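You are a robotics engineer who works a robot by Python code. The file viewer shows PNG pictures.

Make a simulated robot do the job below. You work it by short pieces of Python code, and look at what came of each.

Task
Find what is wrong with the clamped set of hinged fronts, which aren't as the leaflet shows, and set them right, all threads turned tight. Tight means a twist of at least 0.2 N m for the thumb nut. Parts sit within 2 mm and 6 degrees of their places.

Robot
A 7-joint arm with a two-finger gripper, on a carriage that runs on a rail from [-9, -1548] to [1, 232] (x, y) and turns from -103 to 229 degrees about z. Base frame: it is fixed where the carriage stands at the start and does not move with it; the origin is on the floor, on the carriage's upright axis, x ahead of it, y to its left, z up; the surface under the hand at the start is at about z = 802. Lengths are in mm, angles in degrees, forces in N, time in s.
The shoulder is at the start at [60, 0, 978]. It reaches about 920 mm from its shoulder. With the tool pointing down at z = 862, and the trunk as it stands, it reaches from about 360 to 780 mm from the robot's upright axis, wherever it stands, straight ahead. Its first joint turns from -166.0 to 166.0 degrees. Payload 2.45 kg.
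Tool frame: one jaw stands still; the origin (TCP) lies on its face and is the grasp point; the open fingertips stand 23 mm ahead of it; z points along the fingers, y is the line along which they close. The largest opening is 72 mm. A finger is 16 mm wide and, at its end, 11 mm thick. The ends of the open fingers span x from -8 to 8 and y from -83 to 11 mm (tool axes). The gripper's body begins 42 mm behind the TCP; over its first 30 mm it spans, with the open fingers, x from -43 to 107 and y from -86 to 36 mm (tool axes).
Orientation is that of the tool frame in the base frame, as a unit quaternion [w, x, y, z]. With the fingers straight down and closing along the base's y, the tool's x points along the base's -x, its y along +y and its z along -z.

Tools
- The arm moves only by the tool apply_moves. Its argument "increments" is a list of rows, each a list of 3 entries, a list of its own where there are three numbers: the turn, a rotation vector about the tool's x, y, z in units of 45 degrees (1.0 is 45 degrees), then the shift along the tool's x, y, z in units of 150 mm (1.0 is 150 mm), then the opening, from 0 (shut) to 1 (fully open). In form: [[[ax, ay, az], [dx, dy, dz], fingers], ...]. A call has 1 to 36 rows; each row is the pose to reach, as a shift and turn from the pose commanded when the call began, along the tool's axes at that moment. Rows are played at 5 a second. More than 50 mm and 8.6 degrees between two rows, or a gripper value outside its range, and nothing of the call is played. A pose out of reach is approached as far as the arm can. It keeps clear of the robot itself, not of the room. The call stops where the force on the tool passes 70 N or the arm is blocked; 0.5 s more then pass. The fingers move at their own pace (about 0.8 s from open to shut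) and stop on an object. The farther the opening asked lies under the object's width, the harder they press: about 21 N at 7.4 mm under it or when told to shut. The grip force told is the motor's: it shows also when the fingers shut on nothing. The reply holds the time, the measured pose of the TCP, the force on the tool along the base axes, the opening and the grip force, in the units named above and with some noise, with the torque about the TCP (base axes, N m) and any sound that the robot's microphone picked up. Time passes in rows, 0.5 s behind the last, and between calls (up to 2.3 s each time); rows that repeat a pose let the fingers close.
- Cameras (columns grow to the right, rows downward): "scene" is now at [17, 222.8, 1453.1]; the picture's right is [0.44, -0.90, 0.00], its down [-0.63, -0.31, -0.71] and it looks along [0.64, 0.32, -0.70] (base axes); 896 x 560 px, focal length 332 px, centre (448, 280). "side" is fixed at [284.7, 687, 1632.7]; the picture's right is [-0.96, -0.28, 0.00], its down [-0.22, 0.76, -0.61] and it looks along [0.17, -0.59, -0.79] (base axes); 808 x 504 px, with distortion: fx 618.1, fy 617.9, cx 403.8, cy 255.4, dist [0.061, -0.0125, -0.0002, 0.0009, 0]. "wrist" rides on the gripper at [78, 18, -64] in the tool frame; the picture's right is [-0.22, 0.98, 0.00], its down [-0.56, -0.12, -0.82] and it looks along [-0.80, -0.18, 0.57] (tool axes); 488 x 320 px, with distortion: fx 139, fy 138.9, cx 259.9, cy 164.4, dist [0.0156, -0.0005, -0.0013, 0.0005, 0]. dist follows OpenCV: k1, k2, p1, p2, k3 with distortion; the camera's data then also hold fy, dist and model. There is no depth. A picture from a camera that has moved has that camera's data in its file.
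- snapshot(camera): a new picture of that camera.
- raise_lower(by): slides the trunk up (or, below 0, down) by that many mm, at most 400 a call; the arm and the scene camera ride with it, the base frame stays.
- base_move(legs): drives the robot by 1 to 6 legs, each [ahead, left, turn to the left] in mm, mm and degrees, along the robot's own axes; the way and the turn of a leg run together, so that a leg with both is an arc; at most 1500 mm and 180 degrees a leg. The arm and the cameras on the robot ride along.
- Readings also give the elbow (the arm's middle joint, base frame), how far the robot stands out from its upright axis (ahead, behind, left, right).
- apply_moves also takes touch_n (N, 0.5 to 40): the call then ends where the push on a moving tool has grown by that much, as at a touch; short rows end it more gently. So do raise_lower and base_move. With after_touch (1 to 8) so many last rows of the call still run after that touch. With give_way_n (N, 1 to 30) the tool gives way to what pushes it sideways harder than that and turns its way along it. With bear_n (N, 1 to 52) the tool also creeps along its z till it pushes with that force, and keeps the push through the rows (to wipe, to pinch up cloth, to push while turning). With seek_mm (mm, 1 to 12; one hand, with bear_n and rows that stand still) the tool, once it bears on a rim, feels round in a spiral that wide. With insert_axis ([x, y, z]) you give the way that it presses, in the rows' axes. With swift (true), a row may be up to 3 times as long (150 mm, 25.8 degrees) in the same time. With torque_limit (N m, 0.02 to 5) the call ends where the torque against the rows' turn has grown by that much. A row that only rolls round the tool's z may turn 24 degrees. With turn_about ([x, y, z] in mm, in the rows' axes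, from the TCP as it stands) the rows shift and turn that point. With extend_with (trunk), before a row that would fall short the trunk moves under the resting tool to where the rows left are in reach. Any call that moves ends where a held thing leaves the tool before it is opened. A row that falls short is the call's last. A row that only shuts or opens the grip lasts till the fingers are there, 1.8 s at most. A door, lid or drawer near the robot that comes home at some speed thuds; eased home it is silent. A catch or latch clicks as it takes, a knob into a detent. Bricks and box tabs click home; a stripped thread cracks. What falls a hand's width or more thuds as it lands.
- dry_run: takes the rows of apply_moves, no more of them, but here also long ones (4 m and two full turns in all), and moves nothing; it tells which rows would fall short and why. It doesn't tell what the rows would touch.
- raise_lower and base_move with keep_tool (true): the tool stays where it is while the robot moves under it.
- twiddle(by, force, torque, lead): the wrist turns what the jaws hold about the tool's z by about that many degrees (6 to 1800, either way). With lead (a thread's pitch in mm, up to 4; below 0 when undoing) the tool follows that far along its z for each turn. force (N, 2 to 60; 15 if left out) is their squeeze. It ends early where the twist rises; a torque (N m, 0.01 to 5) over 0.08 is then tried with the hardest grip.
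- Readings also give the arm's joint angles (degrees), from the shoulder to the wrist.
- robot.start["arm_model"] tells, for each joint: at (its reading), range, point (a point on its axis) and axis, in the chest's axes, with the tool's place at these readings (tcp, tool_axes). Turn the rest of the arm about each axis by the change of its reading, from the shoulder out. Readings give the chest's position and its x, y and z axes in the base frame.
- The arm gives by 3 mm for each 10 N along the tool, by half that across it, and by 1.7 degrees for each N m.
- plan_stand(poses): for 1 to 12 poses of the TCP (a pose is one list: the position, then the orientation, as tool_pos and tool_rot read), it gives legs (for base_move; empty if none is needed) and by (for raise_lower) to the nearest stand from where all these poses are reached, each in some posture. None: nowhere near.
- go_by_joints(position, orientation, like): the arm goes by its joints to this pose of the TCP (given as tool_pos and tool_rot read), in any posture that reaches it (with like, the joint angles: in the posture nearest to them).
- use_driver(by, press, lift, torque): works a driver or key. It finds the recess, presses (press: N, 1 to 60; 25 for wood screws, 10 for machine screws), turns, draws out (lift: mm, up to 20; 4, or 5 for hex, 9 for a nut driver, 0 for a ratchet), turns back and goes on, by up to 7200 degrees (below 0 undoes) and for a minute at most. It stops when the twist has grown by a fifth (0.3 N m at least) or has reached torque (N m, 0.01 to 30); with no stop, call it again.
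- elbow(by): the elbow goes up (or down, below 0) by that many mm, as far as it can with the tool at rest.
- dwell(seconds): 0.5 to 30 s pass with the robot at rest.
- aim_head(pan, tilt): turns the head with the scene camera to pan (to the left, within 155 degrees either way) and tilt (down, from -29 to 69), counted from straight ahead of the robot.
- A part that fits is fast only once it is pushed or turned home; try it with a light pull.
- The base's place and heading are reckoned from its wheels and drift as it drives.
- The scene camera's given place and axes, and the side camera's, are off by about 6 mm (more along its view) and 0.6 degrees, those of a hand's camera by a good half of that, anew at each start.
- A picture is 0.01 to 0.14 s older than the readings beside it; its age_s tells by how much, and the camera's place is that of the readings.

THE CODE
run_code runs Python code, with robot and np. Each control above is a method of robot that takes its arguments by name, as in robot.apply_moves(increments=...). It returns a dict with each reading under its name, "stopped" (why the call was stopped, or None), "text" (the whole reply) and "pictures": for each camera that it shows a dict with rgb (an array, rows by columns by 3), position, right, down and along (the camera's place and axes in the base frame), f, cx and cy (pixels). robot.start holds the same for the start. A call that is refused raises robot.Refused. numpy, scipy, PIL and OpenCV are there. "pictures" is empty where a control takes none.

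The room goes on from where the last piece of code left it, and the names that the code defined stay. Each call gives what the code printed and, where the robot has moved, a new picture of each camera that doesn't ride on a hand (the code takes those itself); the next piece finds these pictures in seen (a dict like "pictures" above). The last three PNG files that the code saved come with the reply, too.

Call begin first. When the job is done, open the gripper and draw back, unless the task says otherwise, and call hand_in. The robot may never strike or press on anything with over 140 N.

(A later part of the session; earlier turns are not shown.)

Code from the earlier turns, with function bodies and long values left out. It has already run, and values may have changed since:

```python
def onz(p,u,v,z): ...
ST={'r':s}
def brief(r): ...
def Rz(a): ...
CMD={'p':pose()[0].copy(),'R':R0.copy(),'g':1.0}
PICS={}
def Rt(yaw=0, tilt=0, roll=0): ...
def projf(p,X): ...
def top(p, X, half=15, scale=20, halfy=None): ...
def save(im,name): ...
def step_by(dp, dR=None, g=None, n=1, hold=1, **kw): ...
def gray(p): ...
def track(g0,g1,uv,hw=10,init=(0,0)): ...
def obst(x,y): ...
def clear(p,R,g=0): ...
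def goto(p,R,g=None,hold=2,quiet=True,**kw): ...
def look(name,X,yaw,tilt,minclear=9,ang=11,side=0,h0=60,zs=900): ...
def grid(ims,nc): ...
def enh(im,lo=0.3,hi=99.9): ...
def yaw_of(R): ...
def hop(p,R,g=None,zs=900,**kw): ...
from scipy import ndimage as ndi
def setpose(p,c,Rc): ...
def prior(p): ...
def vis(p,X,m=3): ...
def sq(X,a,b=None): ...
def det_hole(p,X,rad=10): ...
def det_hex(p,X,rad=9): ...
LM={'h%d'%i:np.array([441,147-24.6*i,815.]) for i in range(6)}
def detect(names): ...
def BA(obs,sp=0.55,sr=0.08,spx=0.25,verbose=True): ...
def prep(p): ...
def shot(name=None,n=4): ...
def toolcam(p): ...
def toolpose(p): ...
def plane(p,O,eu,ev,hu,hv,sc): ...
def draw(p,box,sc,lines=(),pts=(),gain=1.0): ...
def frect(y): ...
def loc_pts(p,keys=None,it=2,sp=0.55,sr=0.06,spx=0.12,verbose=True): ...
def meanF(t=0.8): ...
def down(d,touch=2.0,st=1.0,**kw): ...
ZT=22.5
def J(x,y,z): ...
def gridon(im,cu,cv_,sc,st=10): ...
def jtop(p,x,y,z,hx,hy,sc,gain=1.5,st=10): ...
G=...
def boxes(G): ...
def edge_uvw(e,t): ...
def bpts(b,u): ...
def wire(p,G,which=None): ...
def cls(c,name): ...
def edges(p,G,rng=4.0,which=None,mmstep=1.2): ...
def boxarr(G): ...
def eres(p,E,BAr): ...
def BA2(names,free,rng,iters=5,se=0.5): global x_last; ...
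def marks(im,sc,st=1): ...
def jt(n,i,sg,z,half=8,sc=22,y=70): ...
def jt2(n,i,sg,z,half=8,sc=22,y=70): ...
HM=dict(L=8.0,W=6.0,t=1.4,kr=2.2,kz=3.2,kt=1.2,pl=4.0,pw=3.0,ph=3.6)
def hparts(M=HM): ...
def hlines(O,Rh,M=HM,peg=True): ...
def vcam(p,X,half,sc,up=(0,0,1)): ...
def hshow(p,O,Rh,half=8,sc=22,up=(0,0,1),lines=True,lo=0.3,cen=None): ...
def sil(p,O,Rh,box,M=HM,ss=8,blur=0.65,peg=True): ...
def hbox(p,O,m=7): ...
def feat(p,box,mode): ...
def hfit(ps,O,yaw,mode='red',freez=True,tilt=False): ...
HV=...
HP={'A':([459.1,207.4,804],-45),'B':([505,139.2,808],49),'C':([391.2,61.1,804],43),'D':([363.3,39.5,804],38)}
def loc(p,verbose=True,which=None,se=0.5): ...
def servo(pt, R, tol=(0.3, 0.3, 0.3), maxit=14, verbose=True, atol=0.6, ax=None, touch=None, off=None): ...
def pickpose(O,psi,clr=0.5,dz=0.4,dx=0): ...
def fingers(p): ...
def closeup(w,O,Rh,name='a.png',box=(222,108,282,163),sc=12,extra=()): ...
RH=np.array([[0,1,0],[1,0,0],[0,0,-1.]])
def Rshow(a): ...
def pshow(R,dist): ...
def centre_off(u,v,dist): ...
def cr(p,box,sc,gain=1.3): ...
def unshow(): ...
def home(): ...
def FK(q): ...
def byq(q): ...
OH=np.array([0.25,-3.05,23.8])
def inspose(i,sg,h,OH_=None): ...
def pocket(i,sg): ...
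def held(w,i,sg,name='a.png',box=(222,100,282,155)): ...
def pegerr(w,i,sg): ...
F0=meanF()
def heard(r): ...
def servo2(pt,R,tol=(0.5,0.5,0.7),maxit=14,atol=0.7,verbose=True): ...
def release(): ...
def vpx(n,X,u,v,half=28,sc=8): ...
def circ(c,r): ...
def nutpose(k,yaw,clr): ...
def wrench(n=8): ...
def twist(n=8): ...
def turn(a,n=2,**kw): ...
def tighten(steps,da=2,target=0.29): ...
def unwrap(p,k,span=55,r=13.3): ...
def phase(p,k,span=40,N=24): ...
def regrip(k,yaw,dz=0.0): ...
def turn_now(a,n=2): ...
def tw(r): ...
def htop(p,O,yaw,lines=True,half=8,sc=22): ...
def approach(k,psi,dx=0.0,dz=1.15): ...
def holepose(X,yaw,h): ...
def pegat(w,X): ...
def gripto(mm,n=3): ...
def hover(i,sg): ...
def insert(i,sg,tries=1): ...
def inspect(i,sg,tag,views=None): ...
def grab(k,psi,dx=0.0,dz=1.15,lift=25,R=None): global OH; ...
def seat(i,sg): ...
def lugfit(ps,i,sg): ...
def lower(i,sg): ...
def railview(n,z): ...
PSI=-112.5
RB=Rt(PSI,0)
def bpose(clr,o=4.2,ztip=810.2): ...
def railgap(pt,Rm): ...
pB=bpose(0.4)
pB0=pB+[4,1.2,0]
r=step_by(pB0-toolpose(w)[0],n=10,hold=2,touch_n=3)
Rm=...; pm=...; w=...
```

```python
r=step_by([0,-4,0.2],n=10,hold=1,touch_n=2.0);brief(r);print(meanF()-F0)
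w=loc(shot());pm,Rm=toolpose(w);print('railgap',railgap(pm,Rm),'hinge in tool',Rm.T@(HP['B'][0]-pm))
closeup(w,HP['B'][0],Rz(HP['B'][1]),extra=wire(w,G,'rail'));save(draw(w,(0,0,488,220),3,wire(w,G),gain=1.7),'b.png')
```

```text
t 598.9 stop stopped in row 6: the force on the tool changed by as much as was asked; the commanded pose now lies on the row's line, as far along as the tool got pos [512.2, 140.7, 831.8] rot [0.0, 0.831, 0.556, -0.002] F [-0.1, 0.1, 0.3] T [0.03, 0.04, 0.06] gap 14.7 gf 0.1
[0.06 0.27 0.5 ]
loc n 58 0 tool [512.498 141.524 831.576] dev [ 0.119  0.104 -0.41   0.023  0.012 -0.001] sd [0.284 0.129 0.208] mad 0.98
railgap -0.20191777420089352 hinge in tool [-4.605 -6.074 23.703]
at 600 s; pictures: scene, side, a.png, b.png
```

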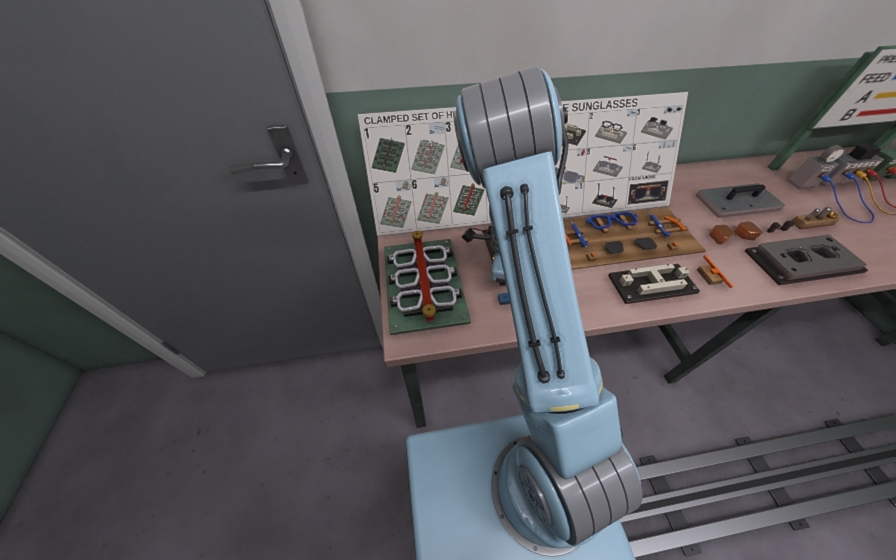

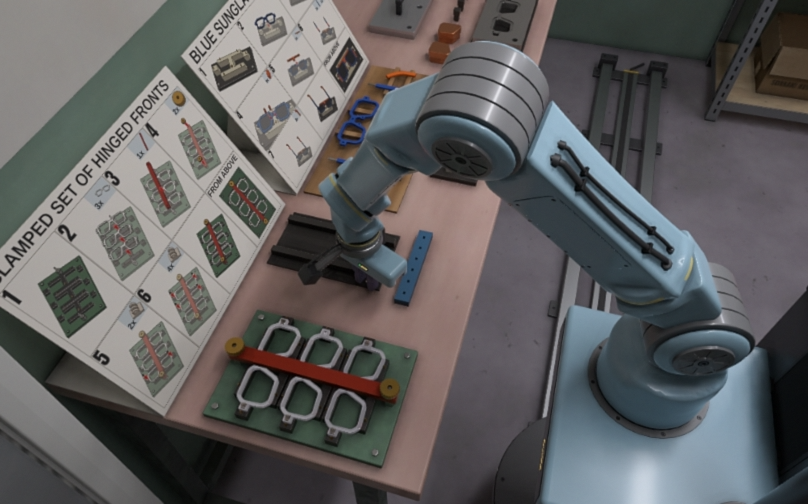

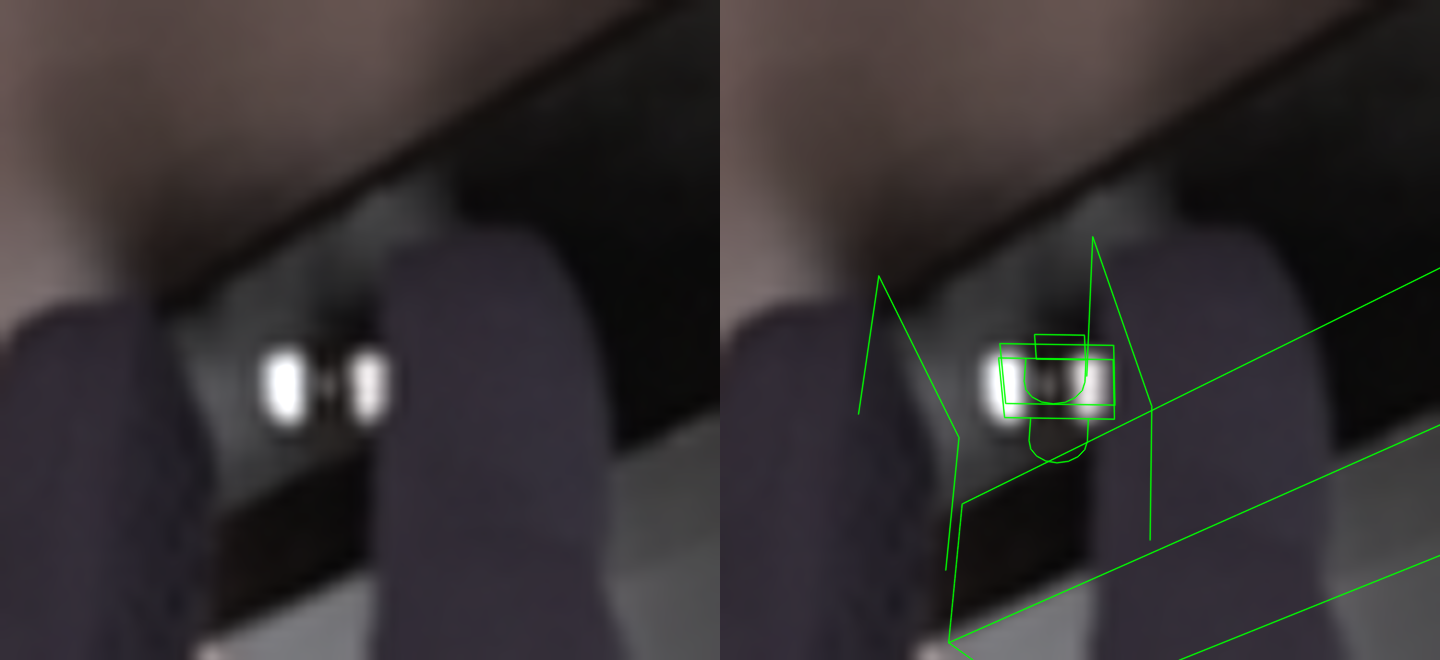

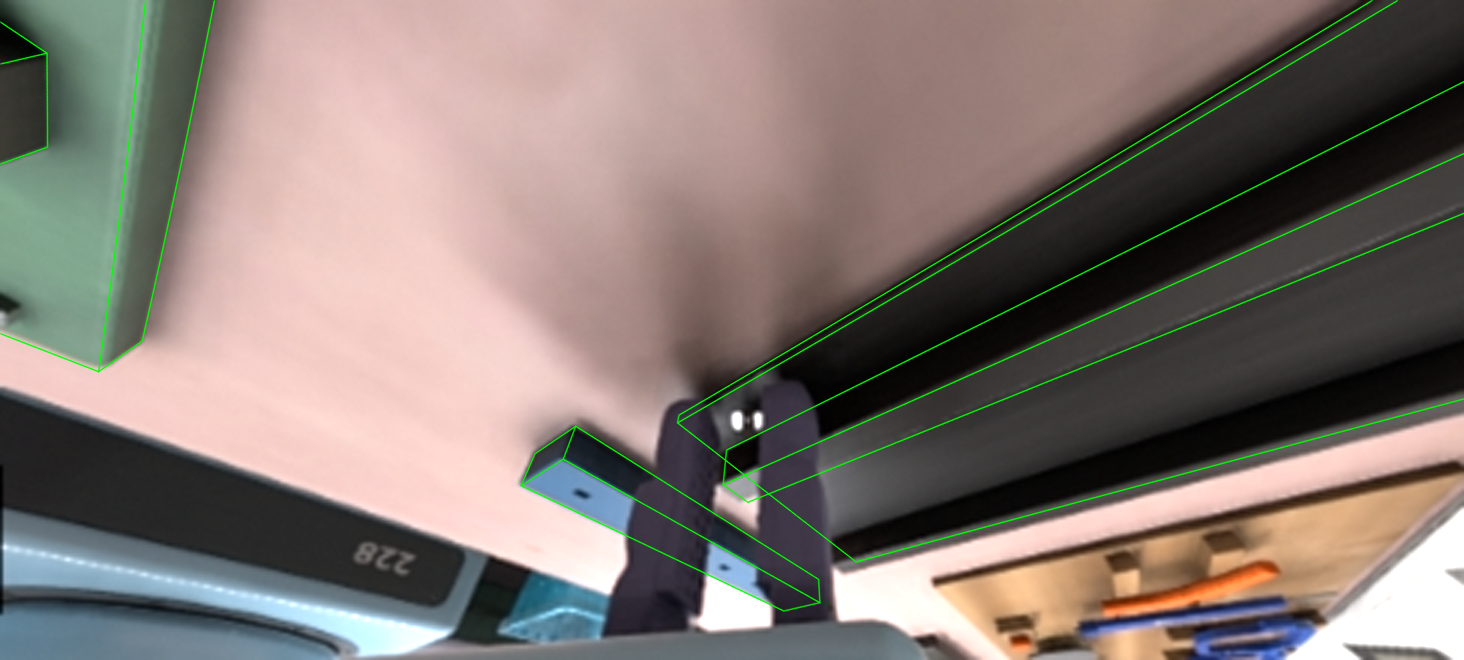

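```python
_edges=edges
NOTRAY=('plate','blk','lug','bar','rack')
def edges(p,G,rng=4.0,which=None,mmstep=1.2): return _edges(p,G,rng,which or NOTRAY,mmstep)
def spot(p,uv,r=2):
    g=gray(p);u,v=int(round(uv[0])),int(round(uv[1]))
    for _ in range(2):
        P=g[v-r-2:v+r+3,u-r:u+r+1];P=np.clip(P-(P.max()*0.45),0,None);c=ndi.center_of_mass(P);cu,cv_=u-r+c[1],v-r-2+c[0];u,v=int(round(cu)),int(round(cv_))
    return np.array([cu,cv_]),g[v,u]
def wings(p,O,yw):
    out=[]
    for s_ in(1,-1):
        X=np.array(O)+Rz(yw)@[0,s_*3.05,1.4];uv,b=spot(p,projf(p,[X])[0]);out.append((onz(p,*uv,X[2]),b))
    return out
w=loc(shot(n=8));pm,Rm=toolpose(w)
wg=wings(w,HP['B'][0]+[-0.9,0.3,0],53.5);print(wg);c=(wg[0][0]+wg[1][0])/2;d=wg[0][0]-wg[1][0];print('centre',c,'yaw',np.degrees(np.arctan2(d[1],d[0]))-90,np.linalg.norm(d))
print('hinge in tool',Rm.T@(c-[0,0,1.4]-pm))
save(draw(w,(0,0,488,220),3,wire(w,G),gain=1.7),'b.png')
closeup(w,c-[0,0,1.4],Rz(HP['B'][1]),extra=wire(w,G,'rail'));
```

```text
loc n 31 0 tool [512.768 141.39  831.868] dev [ 0.389 -0.03  -0.118  0.005 -0.    -0.009] sd [0.266 0.124 0.205] mad 0.15
[(array([502.189, 141.592, 809.3  ]), np.float32(241.01149)), (array([507.168, 138.178, 809.3  ]), np.float32(193.367))]
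centre [504.678 139.885 809.3  ] yaw 55.563996361631496 6.036827819483911
hinge in tool [-4.412 -6.852 23.995]
at 600 s; pictures: b.png, a.png
```

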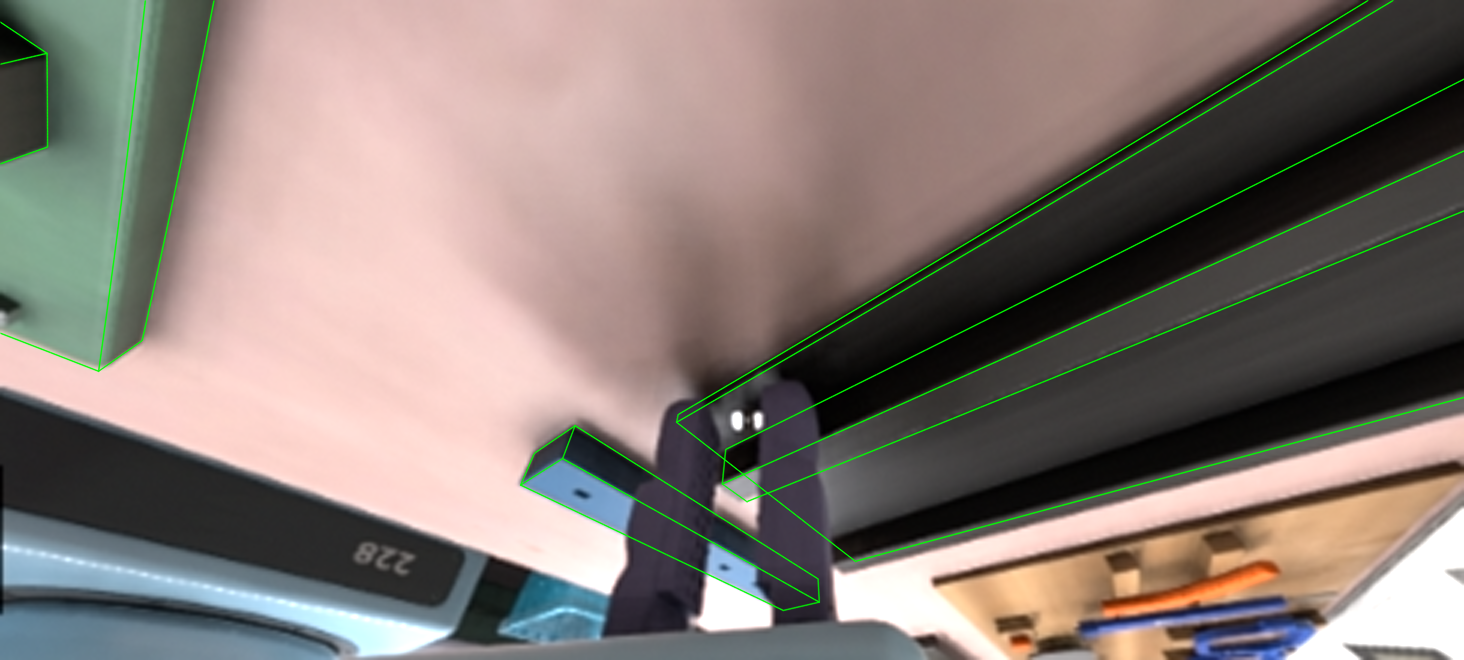

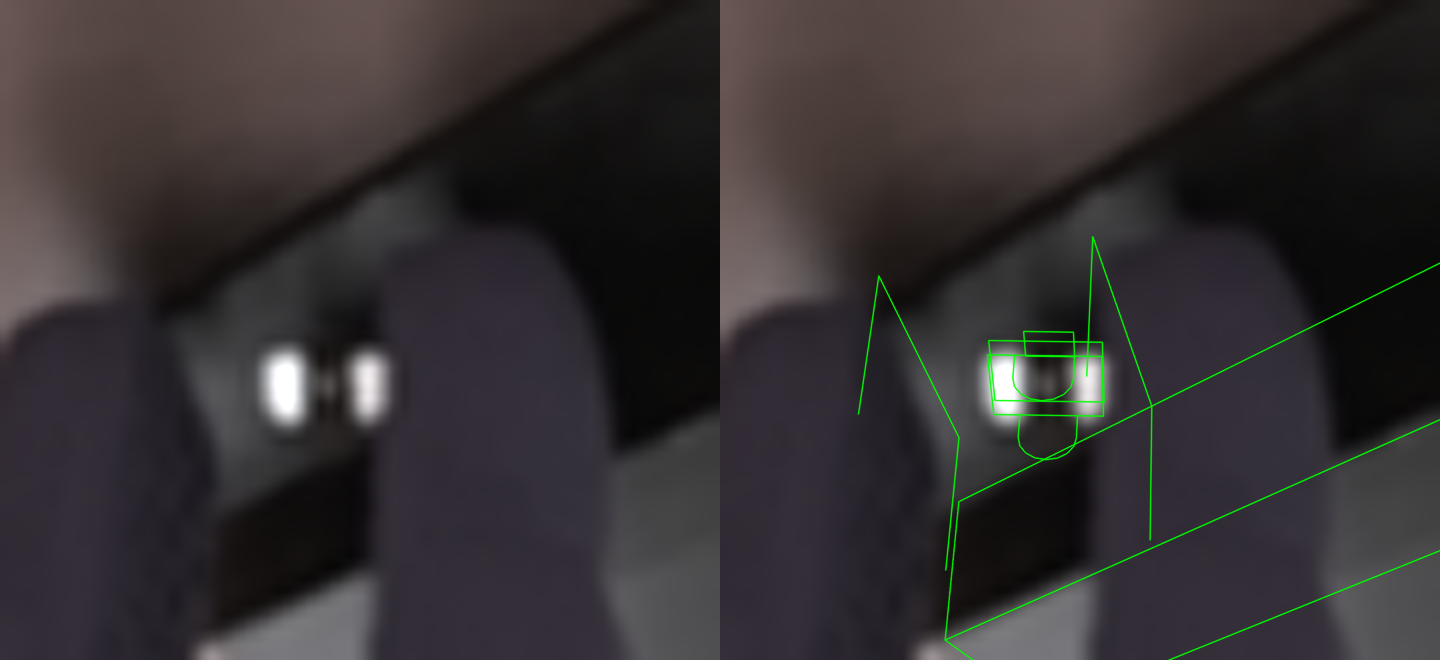

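```python
print(HP, OH, RH, HM, CMD, RB, PSI)
print({k:v for k,v in LM.items()})
w=loc(shot(n=6));pm,Rm=toolpose(w)
print(pm, railgap(pm,Rm))
print(wings(w,[504.7,139.9,807.9],54.5))
closeup(w,np.array([504.7,139.9,807.9]),Rz(54.5),box=(215,100,285,165),sc=10)
save(w['rgb'],'b.png')
```

```text
{'A': (array([458.85, 207.2 , 805.05]), -41.0), 'B': (array([505.05, 139.55, 807.9 ]), 53.5), 'C': (array([390.9,  60.6, 803.9]), 46.3), 'D': (array([363.3 ,  40.45, 803.9 ]), 30.3)} [ 0.5   -3.05  23.944] [[ 0.  1.  0.]
 [ 1.  0.  0.]
 [ 0.  0. -1.]] {'L': 8.0, 'W': 6.0, 't': 1.4, 'kr': 2.1, 'kz': 3.6, 'kt': 1.0, 'pl': 3.6, 'pw': 2.45, 'ph': 2.8} {'p': array([512.2, 140.7, 831.8]), 'R': array([[ 0.382,  0.924, -0.003],
       [ 0.924, -0.382, -0.002],
       [-0.003, -0.002, -1.   ]]), 'g': 0.20833333333333334} [[ 0.383  0.924  0.   ]
 [ 0.924 -0.383  0.   ]
 [ 0.     0.    -1.   ]] -112.5
{'h0': array([441.26 , 148.85 , 814.879]), 'h1': array([441.096, 124.849, 814.879]), 'h2': array([440.933, 100.848, 814.879]), 'h3': array([440.77 ,  76.846, 814.879]), 'h4': array([440.607,  52.845, 814.879]), 'h5': array([440.443,  28.844, 814.879]), 'xNR': array([405.76 , 255.824, 816.199]), 'xNL': array([406.426, 408.173, 816.247]), 'xFR': array([641.648, 254.331, 816.128]), 'xFL': array([641.525, 405.081, 816.964])}
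loc n 30 0 tool [512.765 141.394 831.861] dev [ 0.386 -0.026 -0.125  0.006 -0.    -0.01 ] sd [0.284 0.133 0.222] mad 0.19
[512.765 141.394 831.861] -0.3396587655334429
[(array([502.191, 141.601, 809.3  ]), np.float32(230.72751)), (array([507.171, 138.184, 809.3  ]), np.float32(184.915))]
at 600 s; pictures: a.png, b.png
```

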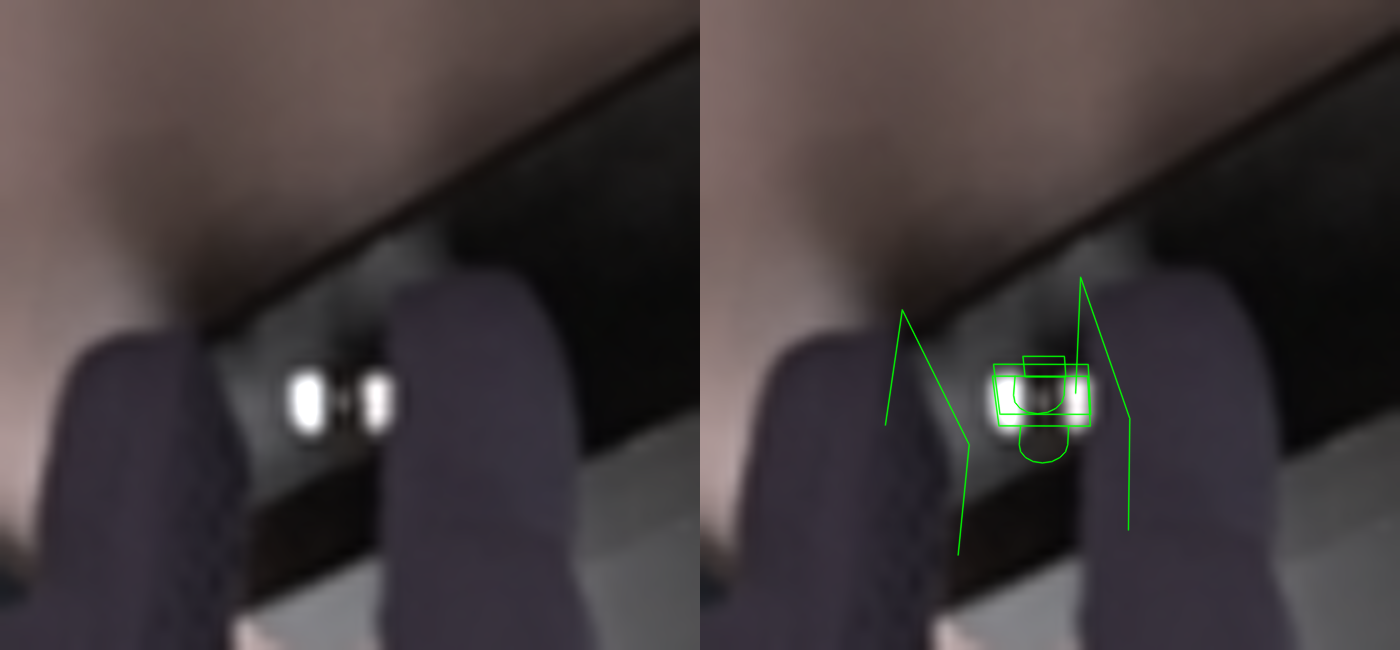

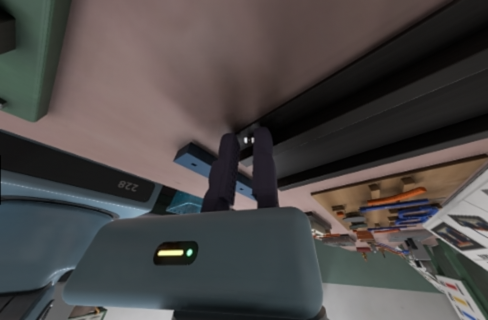

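```python
HP['B']=(np.array([504.7,139.9,807.9]),55.0)
pB=bpose(0.5);print(pB,railgap(pB,RB))
r=step_by([-1.0,1.0,1.0],n=2,hold=2);brief(r)
w=servo2(pB,RB,tol=(.7,.5,.55),atol=0.9)
pm,Rm=toolpose(w);print(pm,railgap(pm,Rm),Rm.T@(HP['B'][0]-pm))
print(wings(w,HP['B'][0],55))
closeup(w,HP['B'][0],Rz(55),box=(215,100,285,165),sc=10);
```

```text
[509.356 142.517 832.7  ] 0.8168846936363252
t 600.5 stop None pos [511.4, 141.8, 833.6] rot [0.0, 0.831, 0.556, -0.002] F [-1.1, -0.8, -0.3] T [-0.02, -0.04, 0.03] gap 14.7 gf 0.1
[-0.85 -2.38  0.46] [-0.62 -0.55  0.71] [ 0.72 -0.01 -0.21] [ 0.73 -0.02 -0.18] [-0.28 -0.05  0.03] ok 0.15 [0.225 0.108 0.188]
[509.512 142.758 832.732] 1.0340694413592928 [-4.432 -3.309 24.847]
[(array([501.836, 141.061, 809.3  ]), np.float32(243.934)), (array([506.96 , 138.463, 809.3  ]), np.float32(35.287334))]
at 603 s; pictures: scene, side, a.png
```

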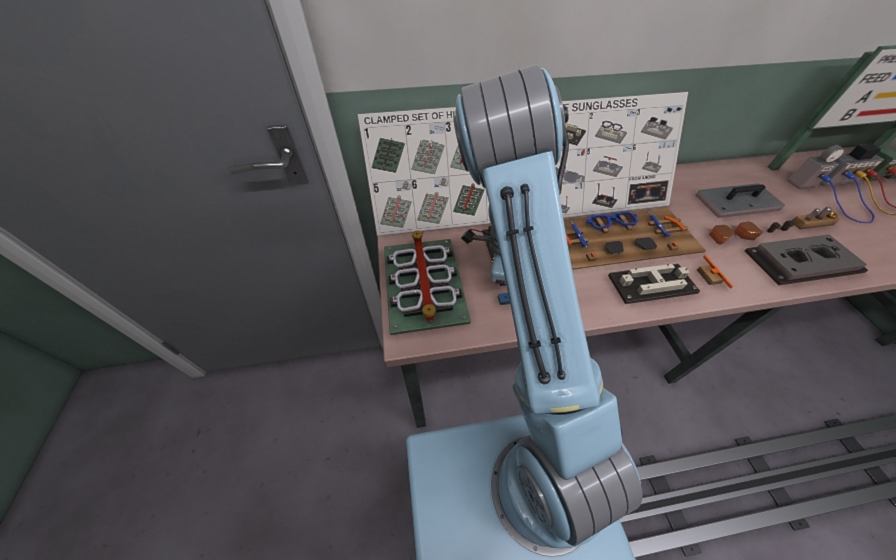

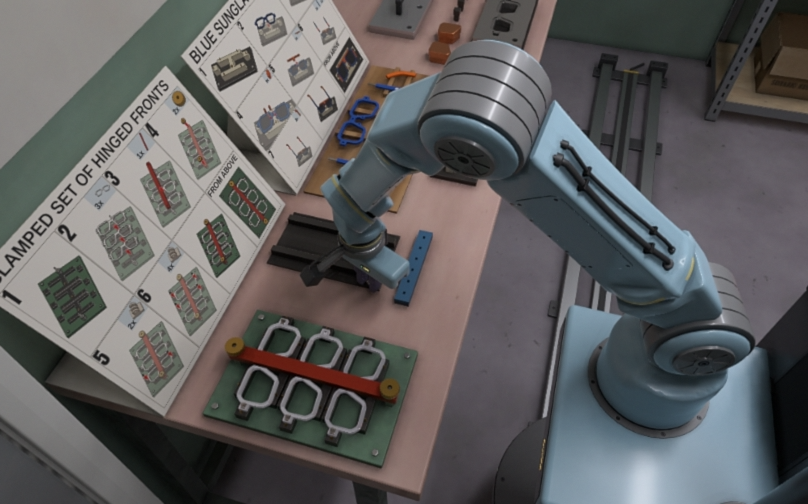

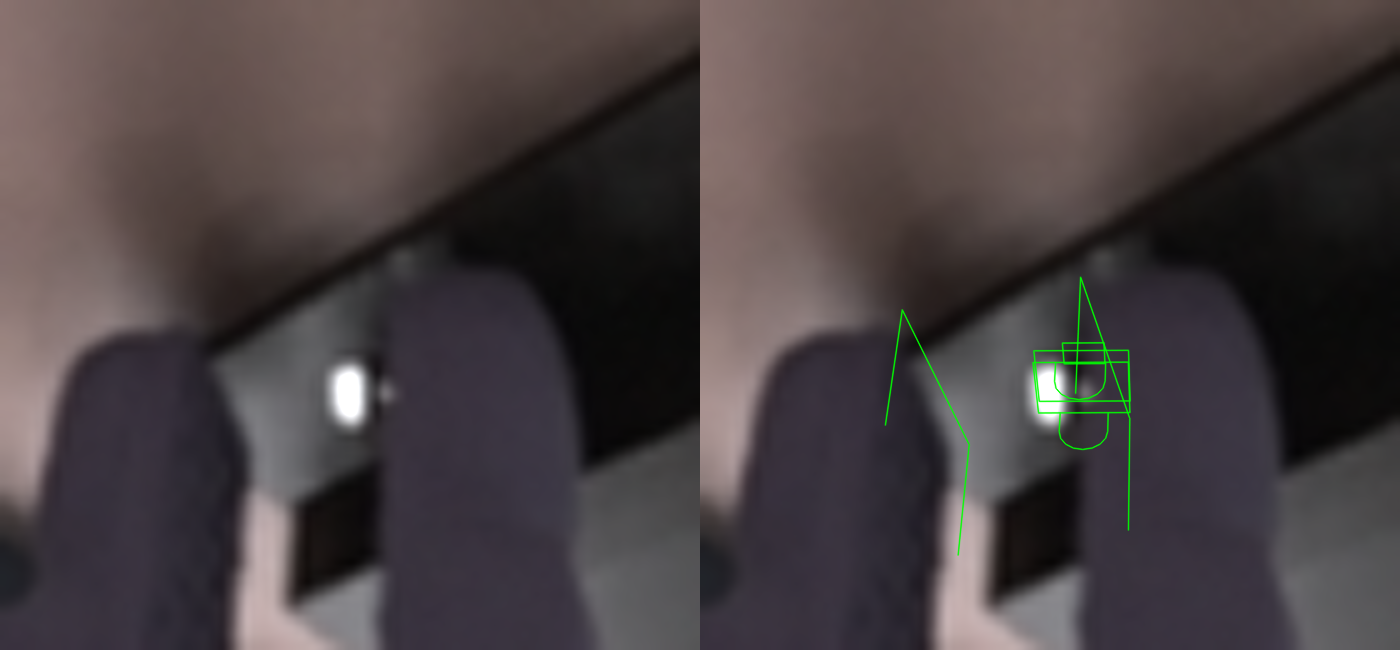

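```python
gripto(9.5,2);w1=shot(n=3);gripto(6.0,2);w2=loc(shot(n=3));r=gripto(0,3);brief(r)
w=loc(shot(n=6));pm,Rm=toolpose(w);print(pm,Rm.T@(HP['B'][0]-pm))
RK=np.array([[1,0,0],[0,-1,0],[0,0,-1.]])
OK_=np.array([-4.4,-2.1,24.85])
save(np.vstack([closeup(w2,pm+Rm@OK_,Rm@RK,None,box=(215,100,285,165),sc=10),closeup(w,pm+Rm@OK_,Rm@RK,None,box=(215,100,285,165),sc=10)]),'a.png')
```

```text
grip 9.5 -> 10.1 0.0 []
grip 6.0 -> 7.0 0.1 []
loc n 37 1 tool [509.575 142.745 832.716] dev [ 0.216  1.416 -0.274  0.026 -0.002 -0.017] sd [0.139 0.09  0.158] mad 0.15
grip 0 -> 4.2 19.5 []
t 606.1 stop None pos [509.7, 141.1, 833.0] rot [0.0, 0.831, 0.556, -0.002] F [-0.1, 0.0, -0.2] T [0.01, 0.0, -0.01] gap 4.2 gf 19.5
loc n 41 1 tool [509.557 142.755 832.665] dev [ 0.198  1.425 -0.326  0.03  -0.004 -0.012] sd [0.137 0.088 0.15 ] mad 0.13
[509.557 142.755 832.665] [-4.433 -3.339 24.784]
at 606 s; pictures: scene, side, a.png
```

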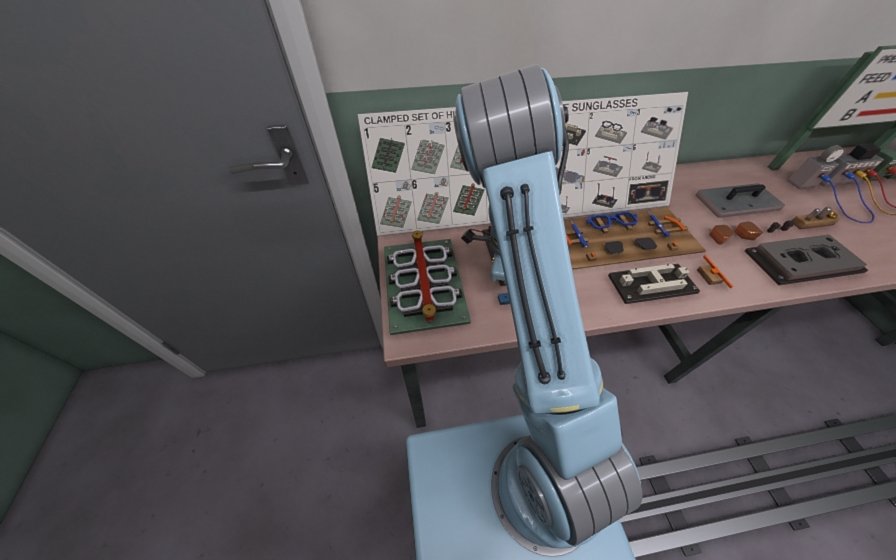

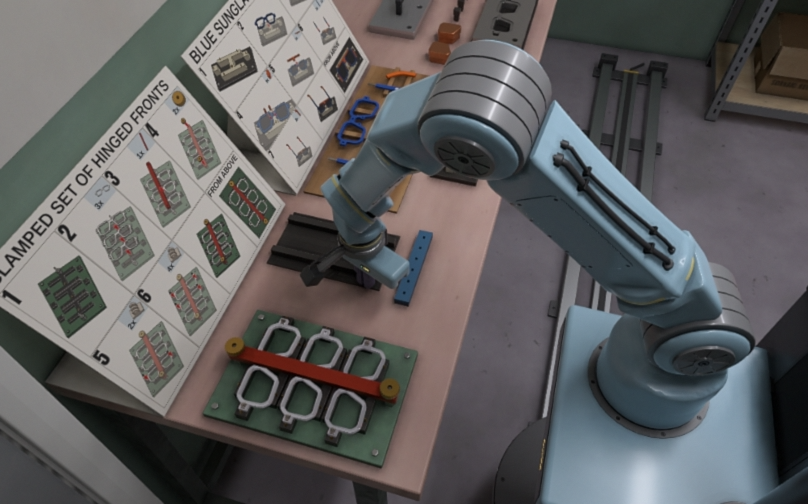

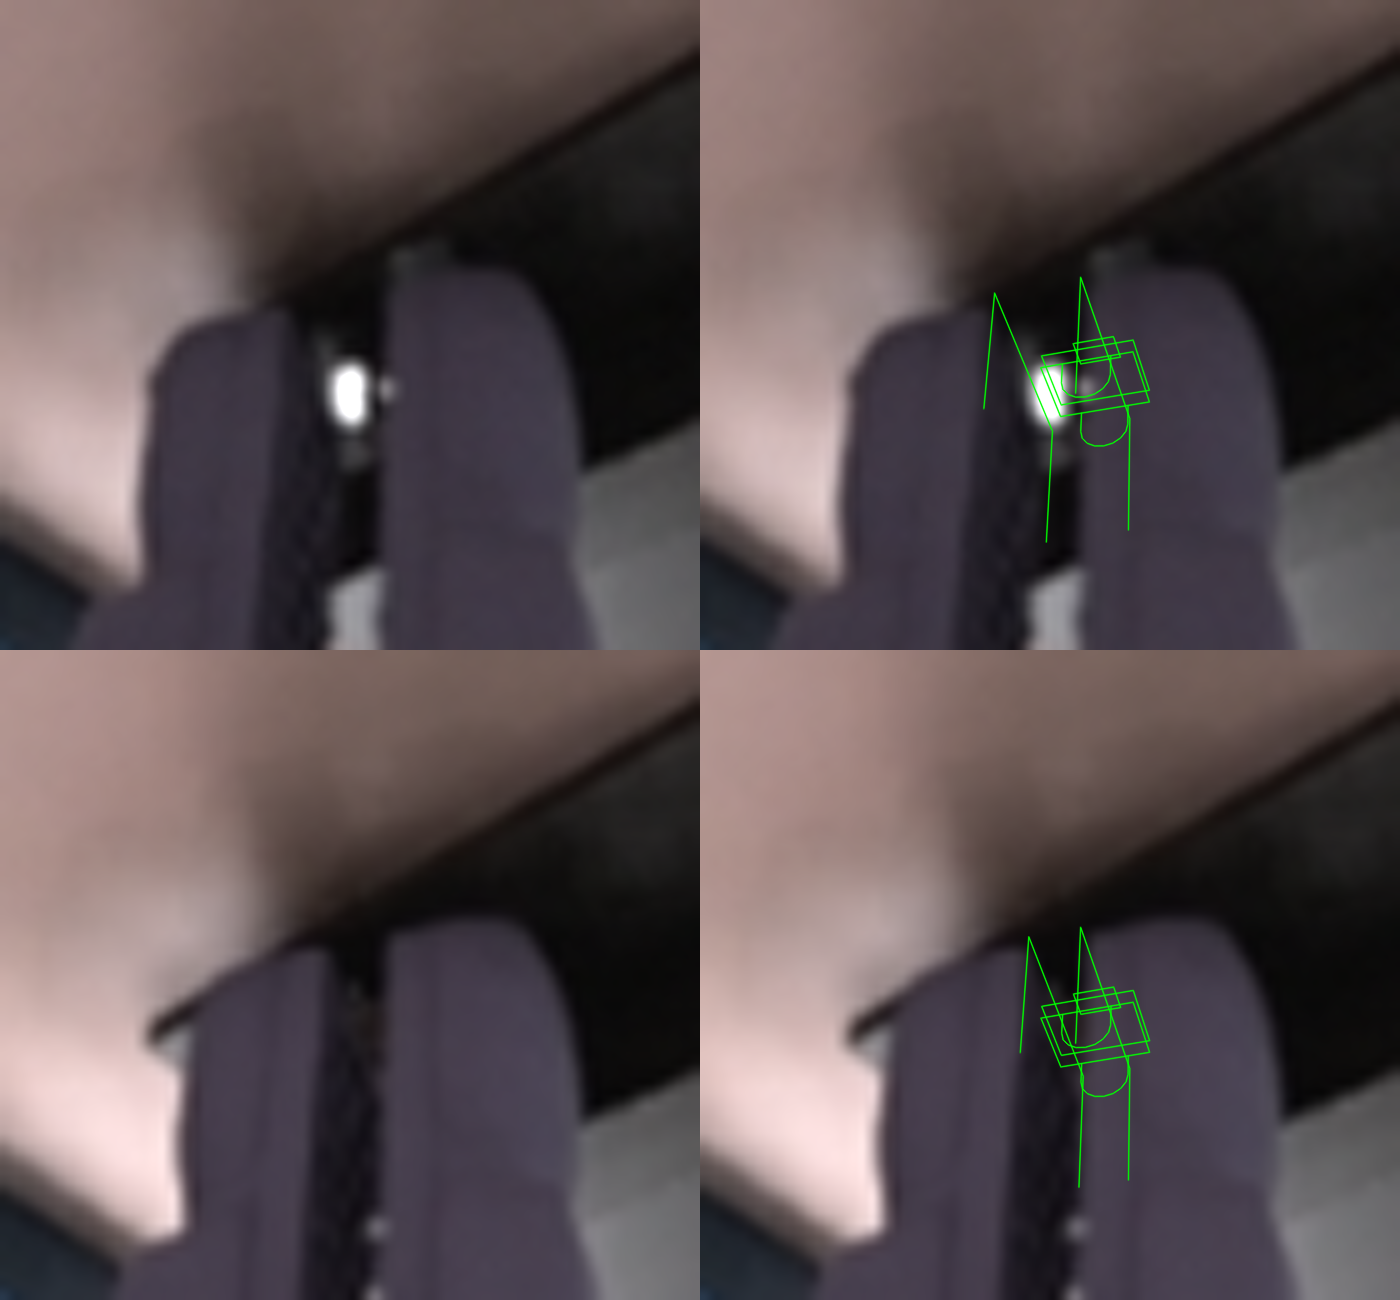

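```python
r=step_by([0,0.5,6],n=4,hold=1);brief(r);print(heard(r))
r=step_by([0,0,25],n=6,hold=2);brief(r);print(heard(r))
w=loc(shot(n=6));pm,Rm=toolpose(w)
save(np.vstack([closeup(w,pm+Rm@OK_,Rm@RK,None,box=(215,90,285,165),sc=10)]),'a.png')
save(w['rgb'],'b.png')
```

```text
t 607.2 stop None pos [510.2, 142.2, 840.5] rot [0.0, 0.831, 0.556, -0.002] F [0.3, -0.6, 0.0] T [0.03, 0.01, 0.02] gap 4.2 gf 18.9
[]
t 608.9 stop None pos [508.8, 143.1, 864.2] rot [0.0, 0.831, 0.556, -0.001] F [-0.3, 0.0, -1.5] T [0.05, 0.01, 0.02] gap 4.2 gf 18.8
[]
loc n 65 1 tool [510.128 143.568 864.203] dev [ 0.087 -0.205 -0.034  0.019  0.006  0.005] sd [0.183 0.097 0.152] mad 0.11
at 609 s; pictures: scene, side, a.png, b.png
```

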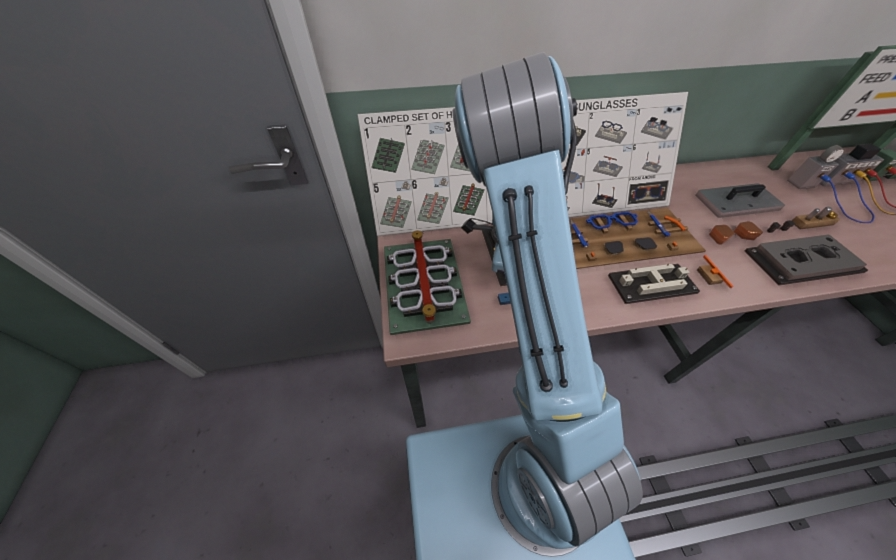

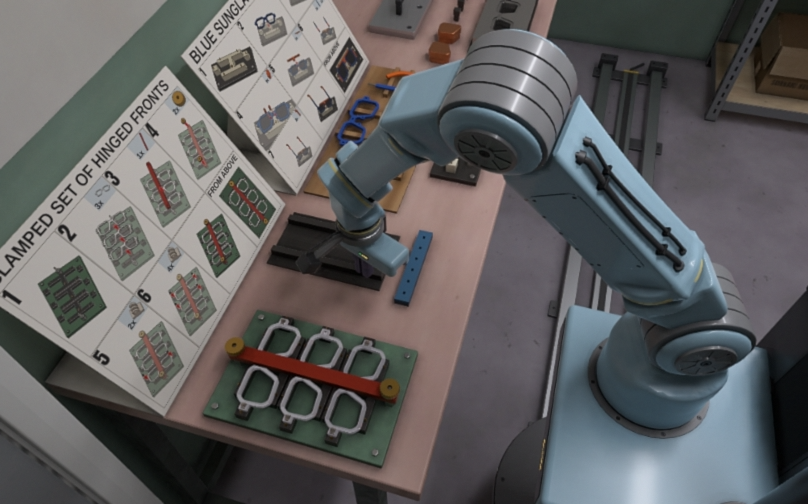

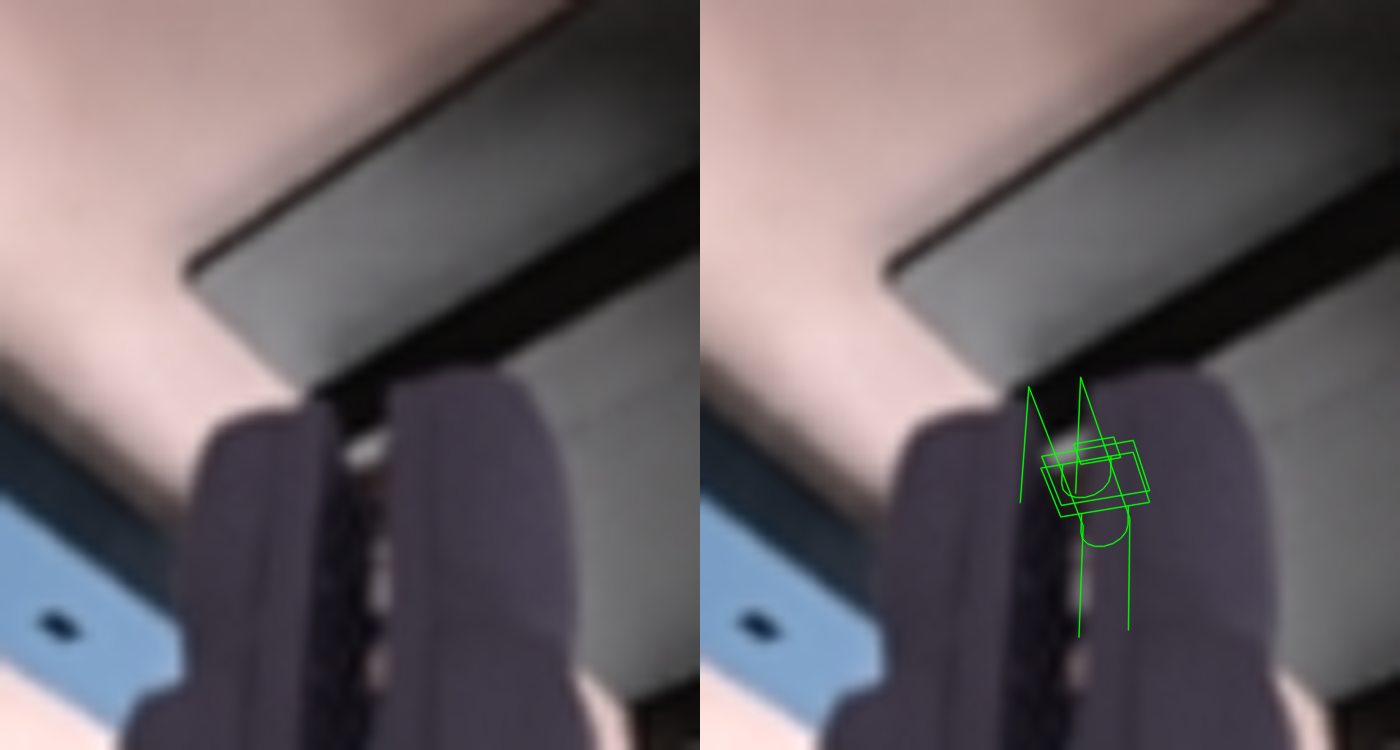

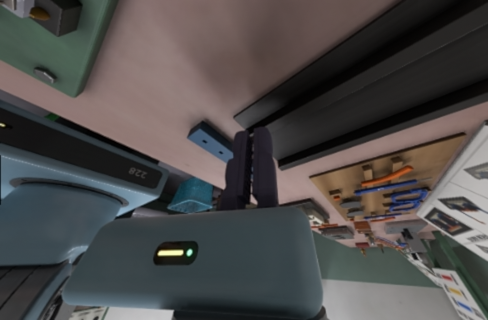

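```python
print(G['jyaw'])
def kpose(X,h,yaw=0):
    R=Rt(yaw-0.39,0);return np.array(X)+[0,0,HM['ph']+h]-R@OK_,R
pK,RKk=kpose(LM['h1'],15)
print(pK,clear(pK,RKk,4.2))
r=hop(pK,RKk,zs=880);brief(r);print(r['joint angles'],heard(r))
w=servo2(pK,RKk,tol=(.8,.8,1.0));w=loc(shot(n=8));pm,Rm=toolpose(w)
closeup(w,pm+Rm@OK_,Rm@RK,'a.png',box=(225,105,275,155),sc=14)
save(w['rgb'],'b.png')
```

```text
-0.389630031514396
[436.711 126.979 857.529] -15.471332354521792
t 613.2 stop None pos [435.0, 126.0, 857.5] rot [0.0, 0.002, 1.0, -0.002] F [-0.9, -0.6, 0.6] T [-0.01, 0.01, 0.0] gap 4.2 gf 19.2
[10.4, 26.9, 0.3, 130.1, -7.5, 26.5, -15.9] []
[-1.97 -0.17  0.79] [ 0.64  0.32 -0.04] ok 0.21 [0.071 0.08  0.072]
loc n 236 4 tool [437.346 126.663 857.485] dev [-0.021  0.314 -0.054  0.024 -0.002  0.02 ] sd [0.07  0.079 0.072] mad 0.09
at 614 s; pictures: scene, side, a.png, b.png
```

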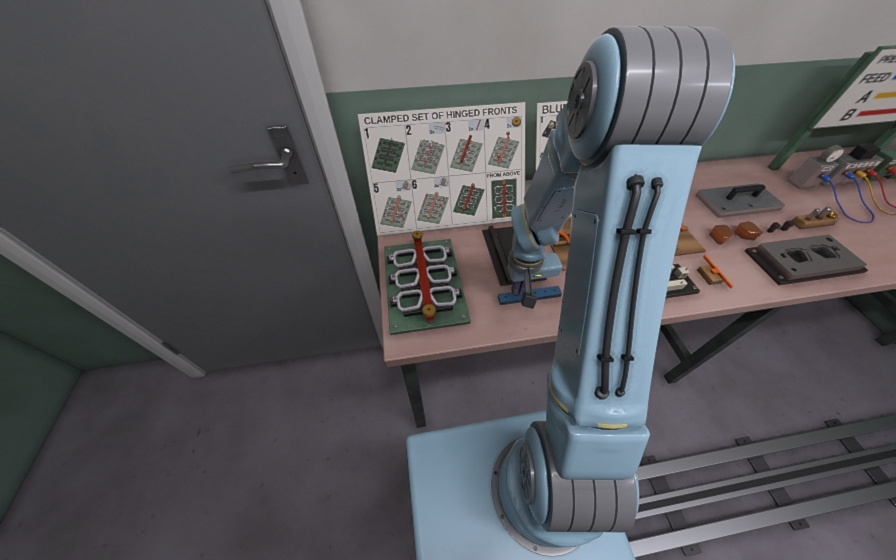

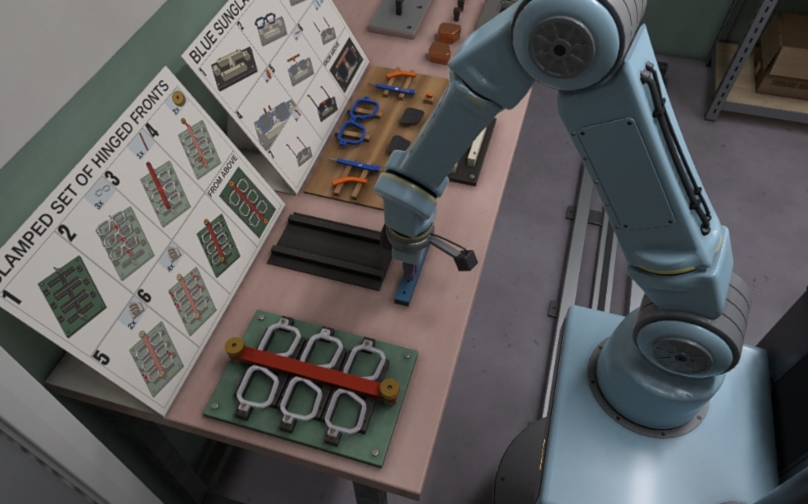

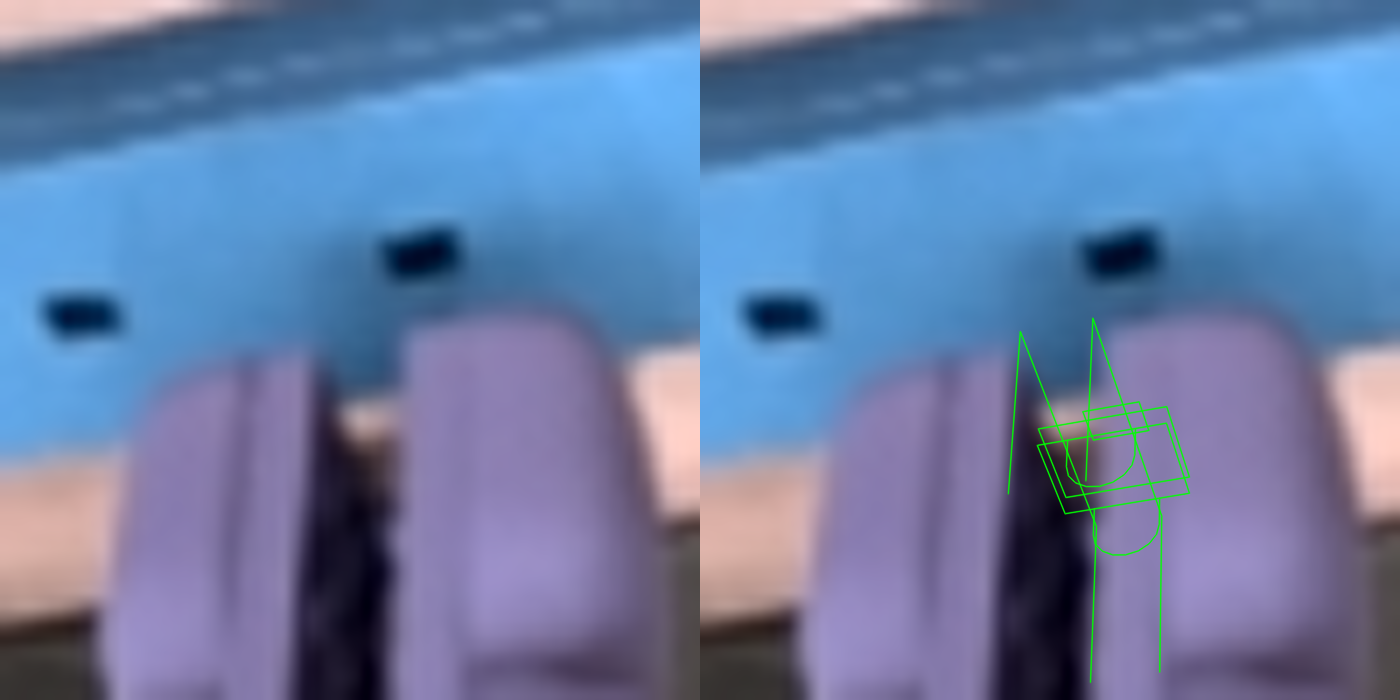

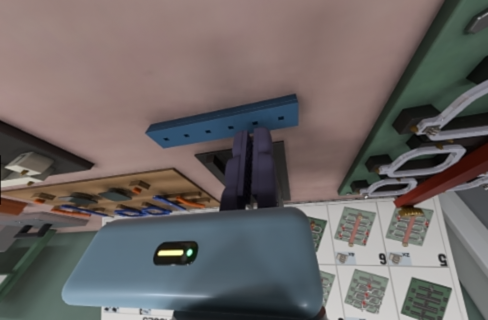

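```python
pK,RKk=kpose(LM['h1'],2.0)
step_by(pK-toolpose(w)[0]+[0,0,.8],n=4,hold=2)
w=servo2(pK,RKk,tol=(.5,.5,.9));pm,Rm=toolpose(w)
def kpeg(w,X): pm,Rm=toolpose(w);return pm+Rm@(OK_+[0,0,HM['ph']])-X
print('peg',kpeg(w,LM['h1']))
im1=closeup(w,pm+Rm@OK_,Rm@RK,None,box=(225,105,275,155),sc=14)
if np.abs(kpeg(w,LM['h1'])[:2]).max()<0.6:
    r=down(6.5,2.0,st=0.5);brief(r);print(heard(r))
    w=loc(shot());pm,Rm=toolpose(w);print('peg',kpeg(w,LM['h1']))
save(np.vstack([im1,closeup(w,pm+Rm@OK_,Rm@RK,None,box=(225,105,275,155),sc=14)]),'a.png')
```

```text
[ 1.14 -0.86 -0.13] [-0.04 -0.08  0.91] [ 0.92  0.06 -0.04] [-0.15 -0.09 -0.01] ok 0.21 [0.062 0.07  0.059]
peg [-0.162  0.012  1.992]
t 620.2 stop stopped in row 12: the force on the tool changed by as much as was asked; the commanded pose now lies on the row's line, as far along as the tool got pos [437.8, 127.5, 838.9] rot [0.0, 0.003, 1.0, -0.002] F [-0.4, -0.2, 0.9] T [0.02, 0.0, -0.01] gap 4.2 gf 18.6
[]
loc n 249 4 tool [436.917 126.817 839.093] dev [-0.547 -0.579  0.406  0.001 -0.006  0.014] sd [0.059 0.065 0.055] mad 0.1
peg [ 0.216 -0.24  -3.428]
at 620 s; pictures: scene, side, a.png
```

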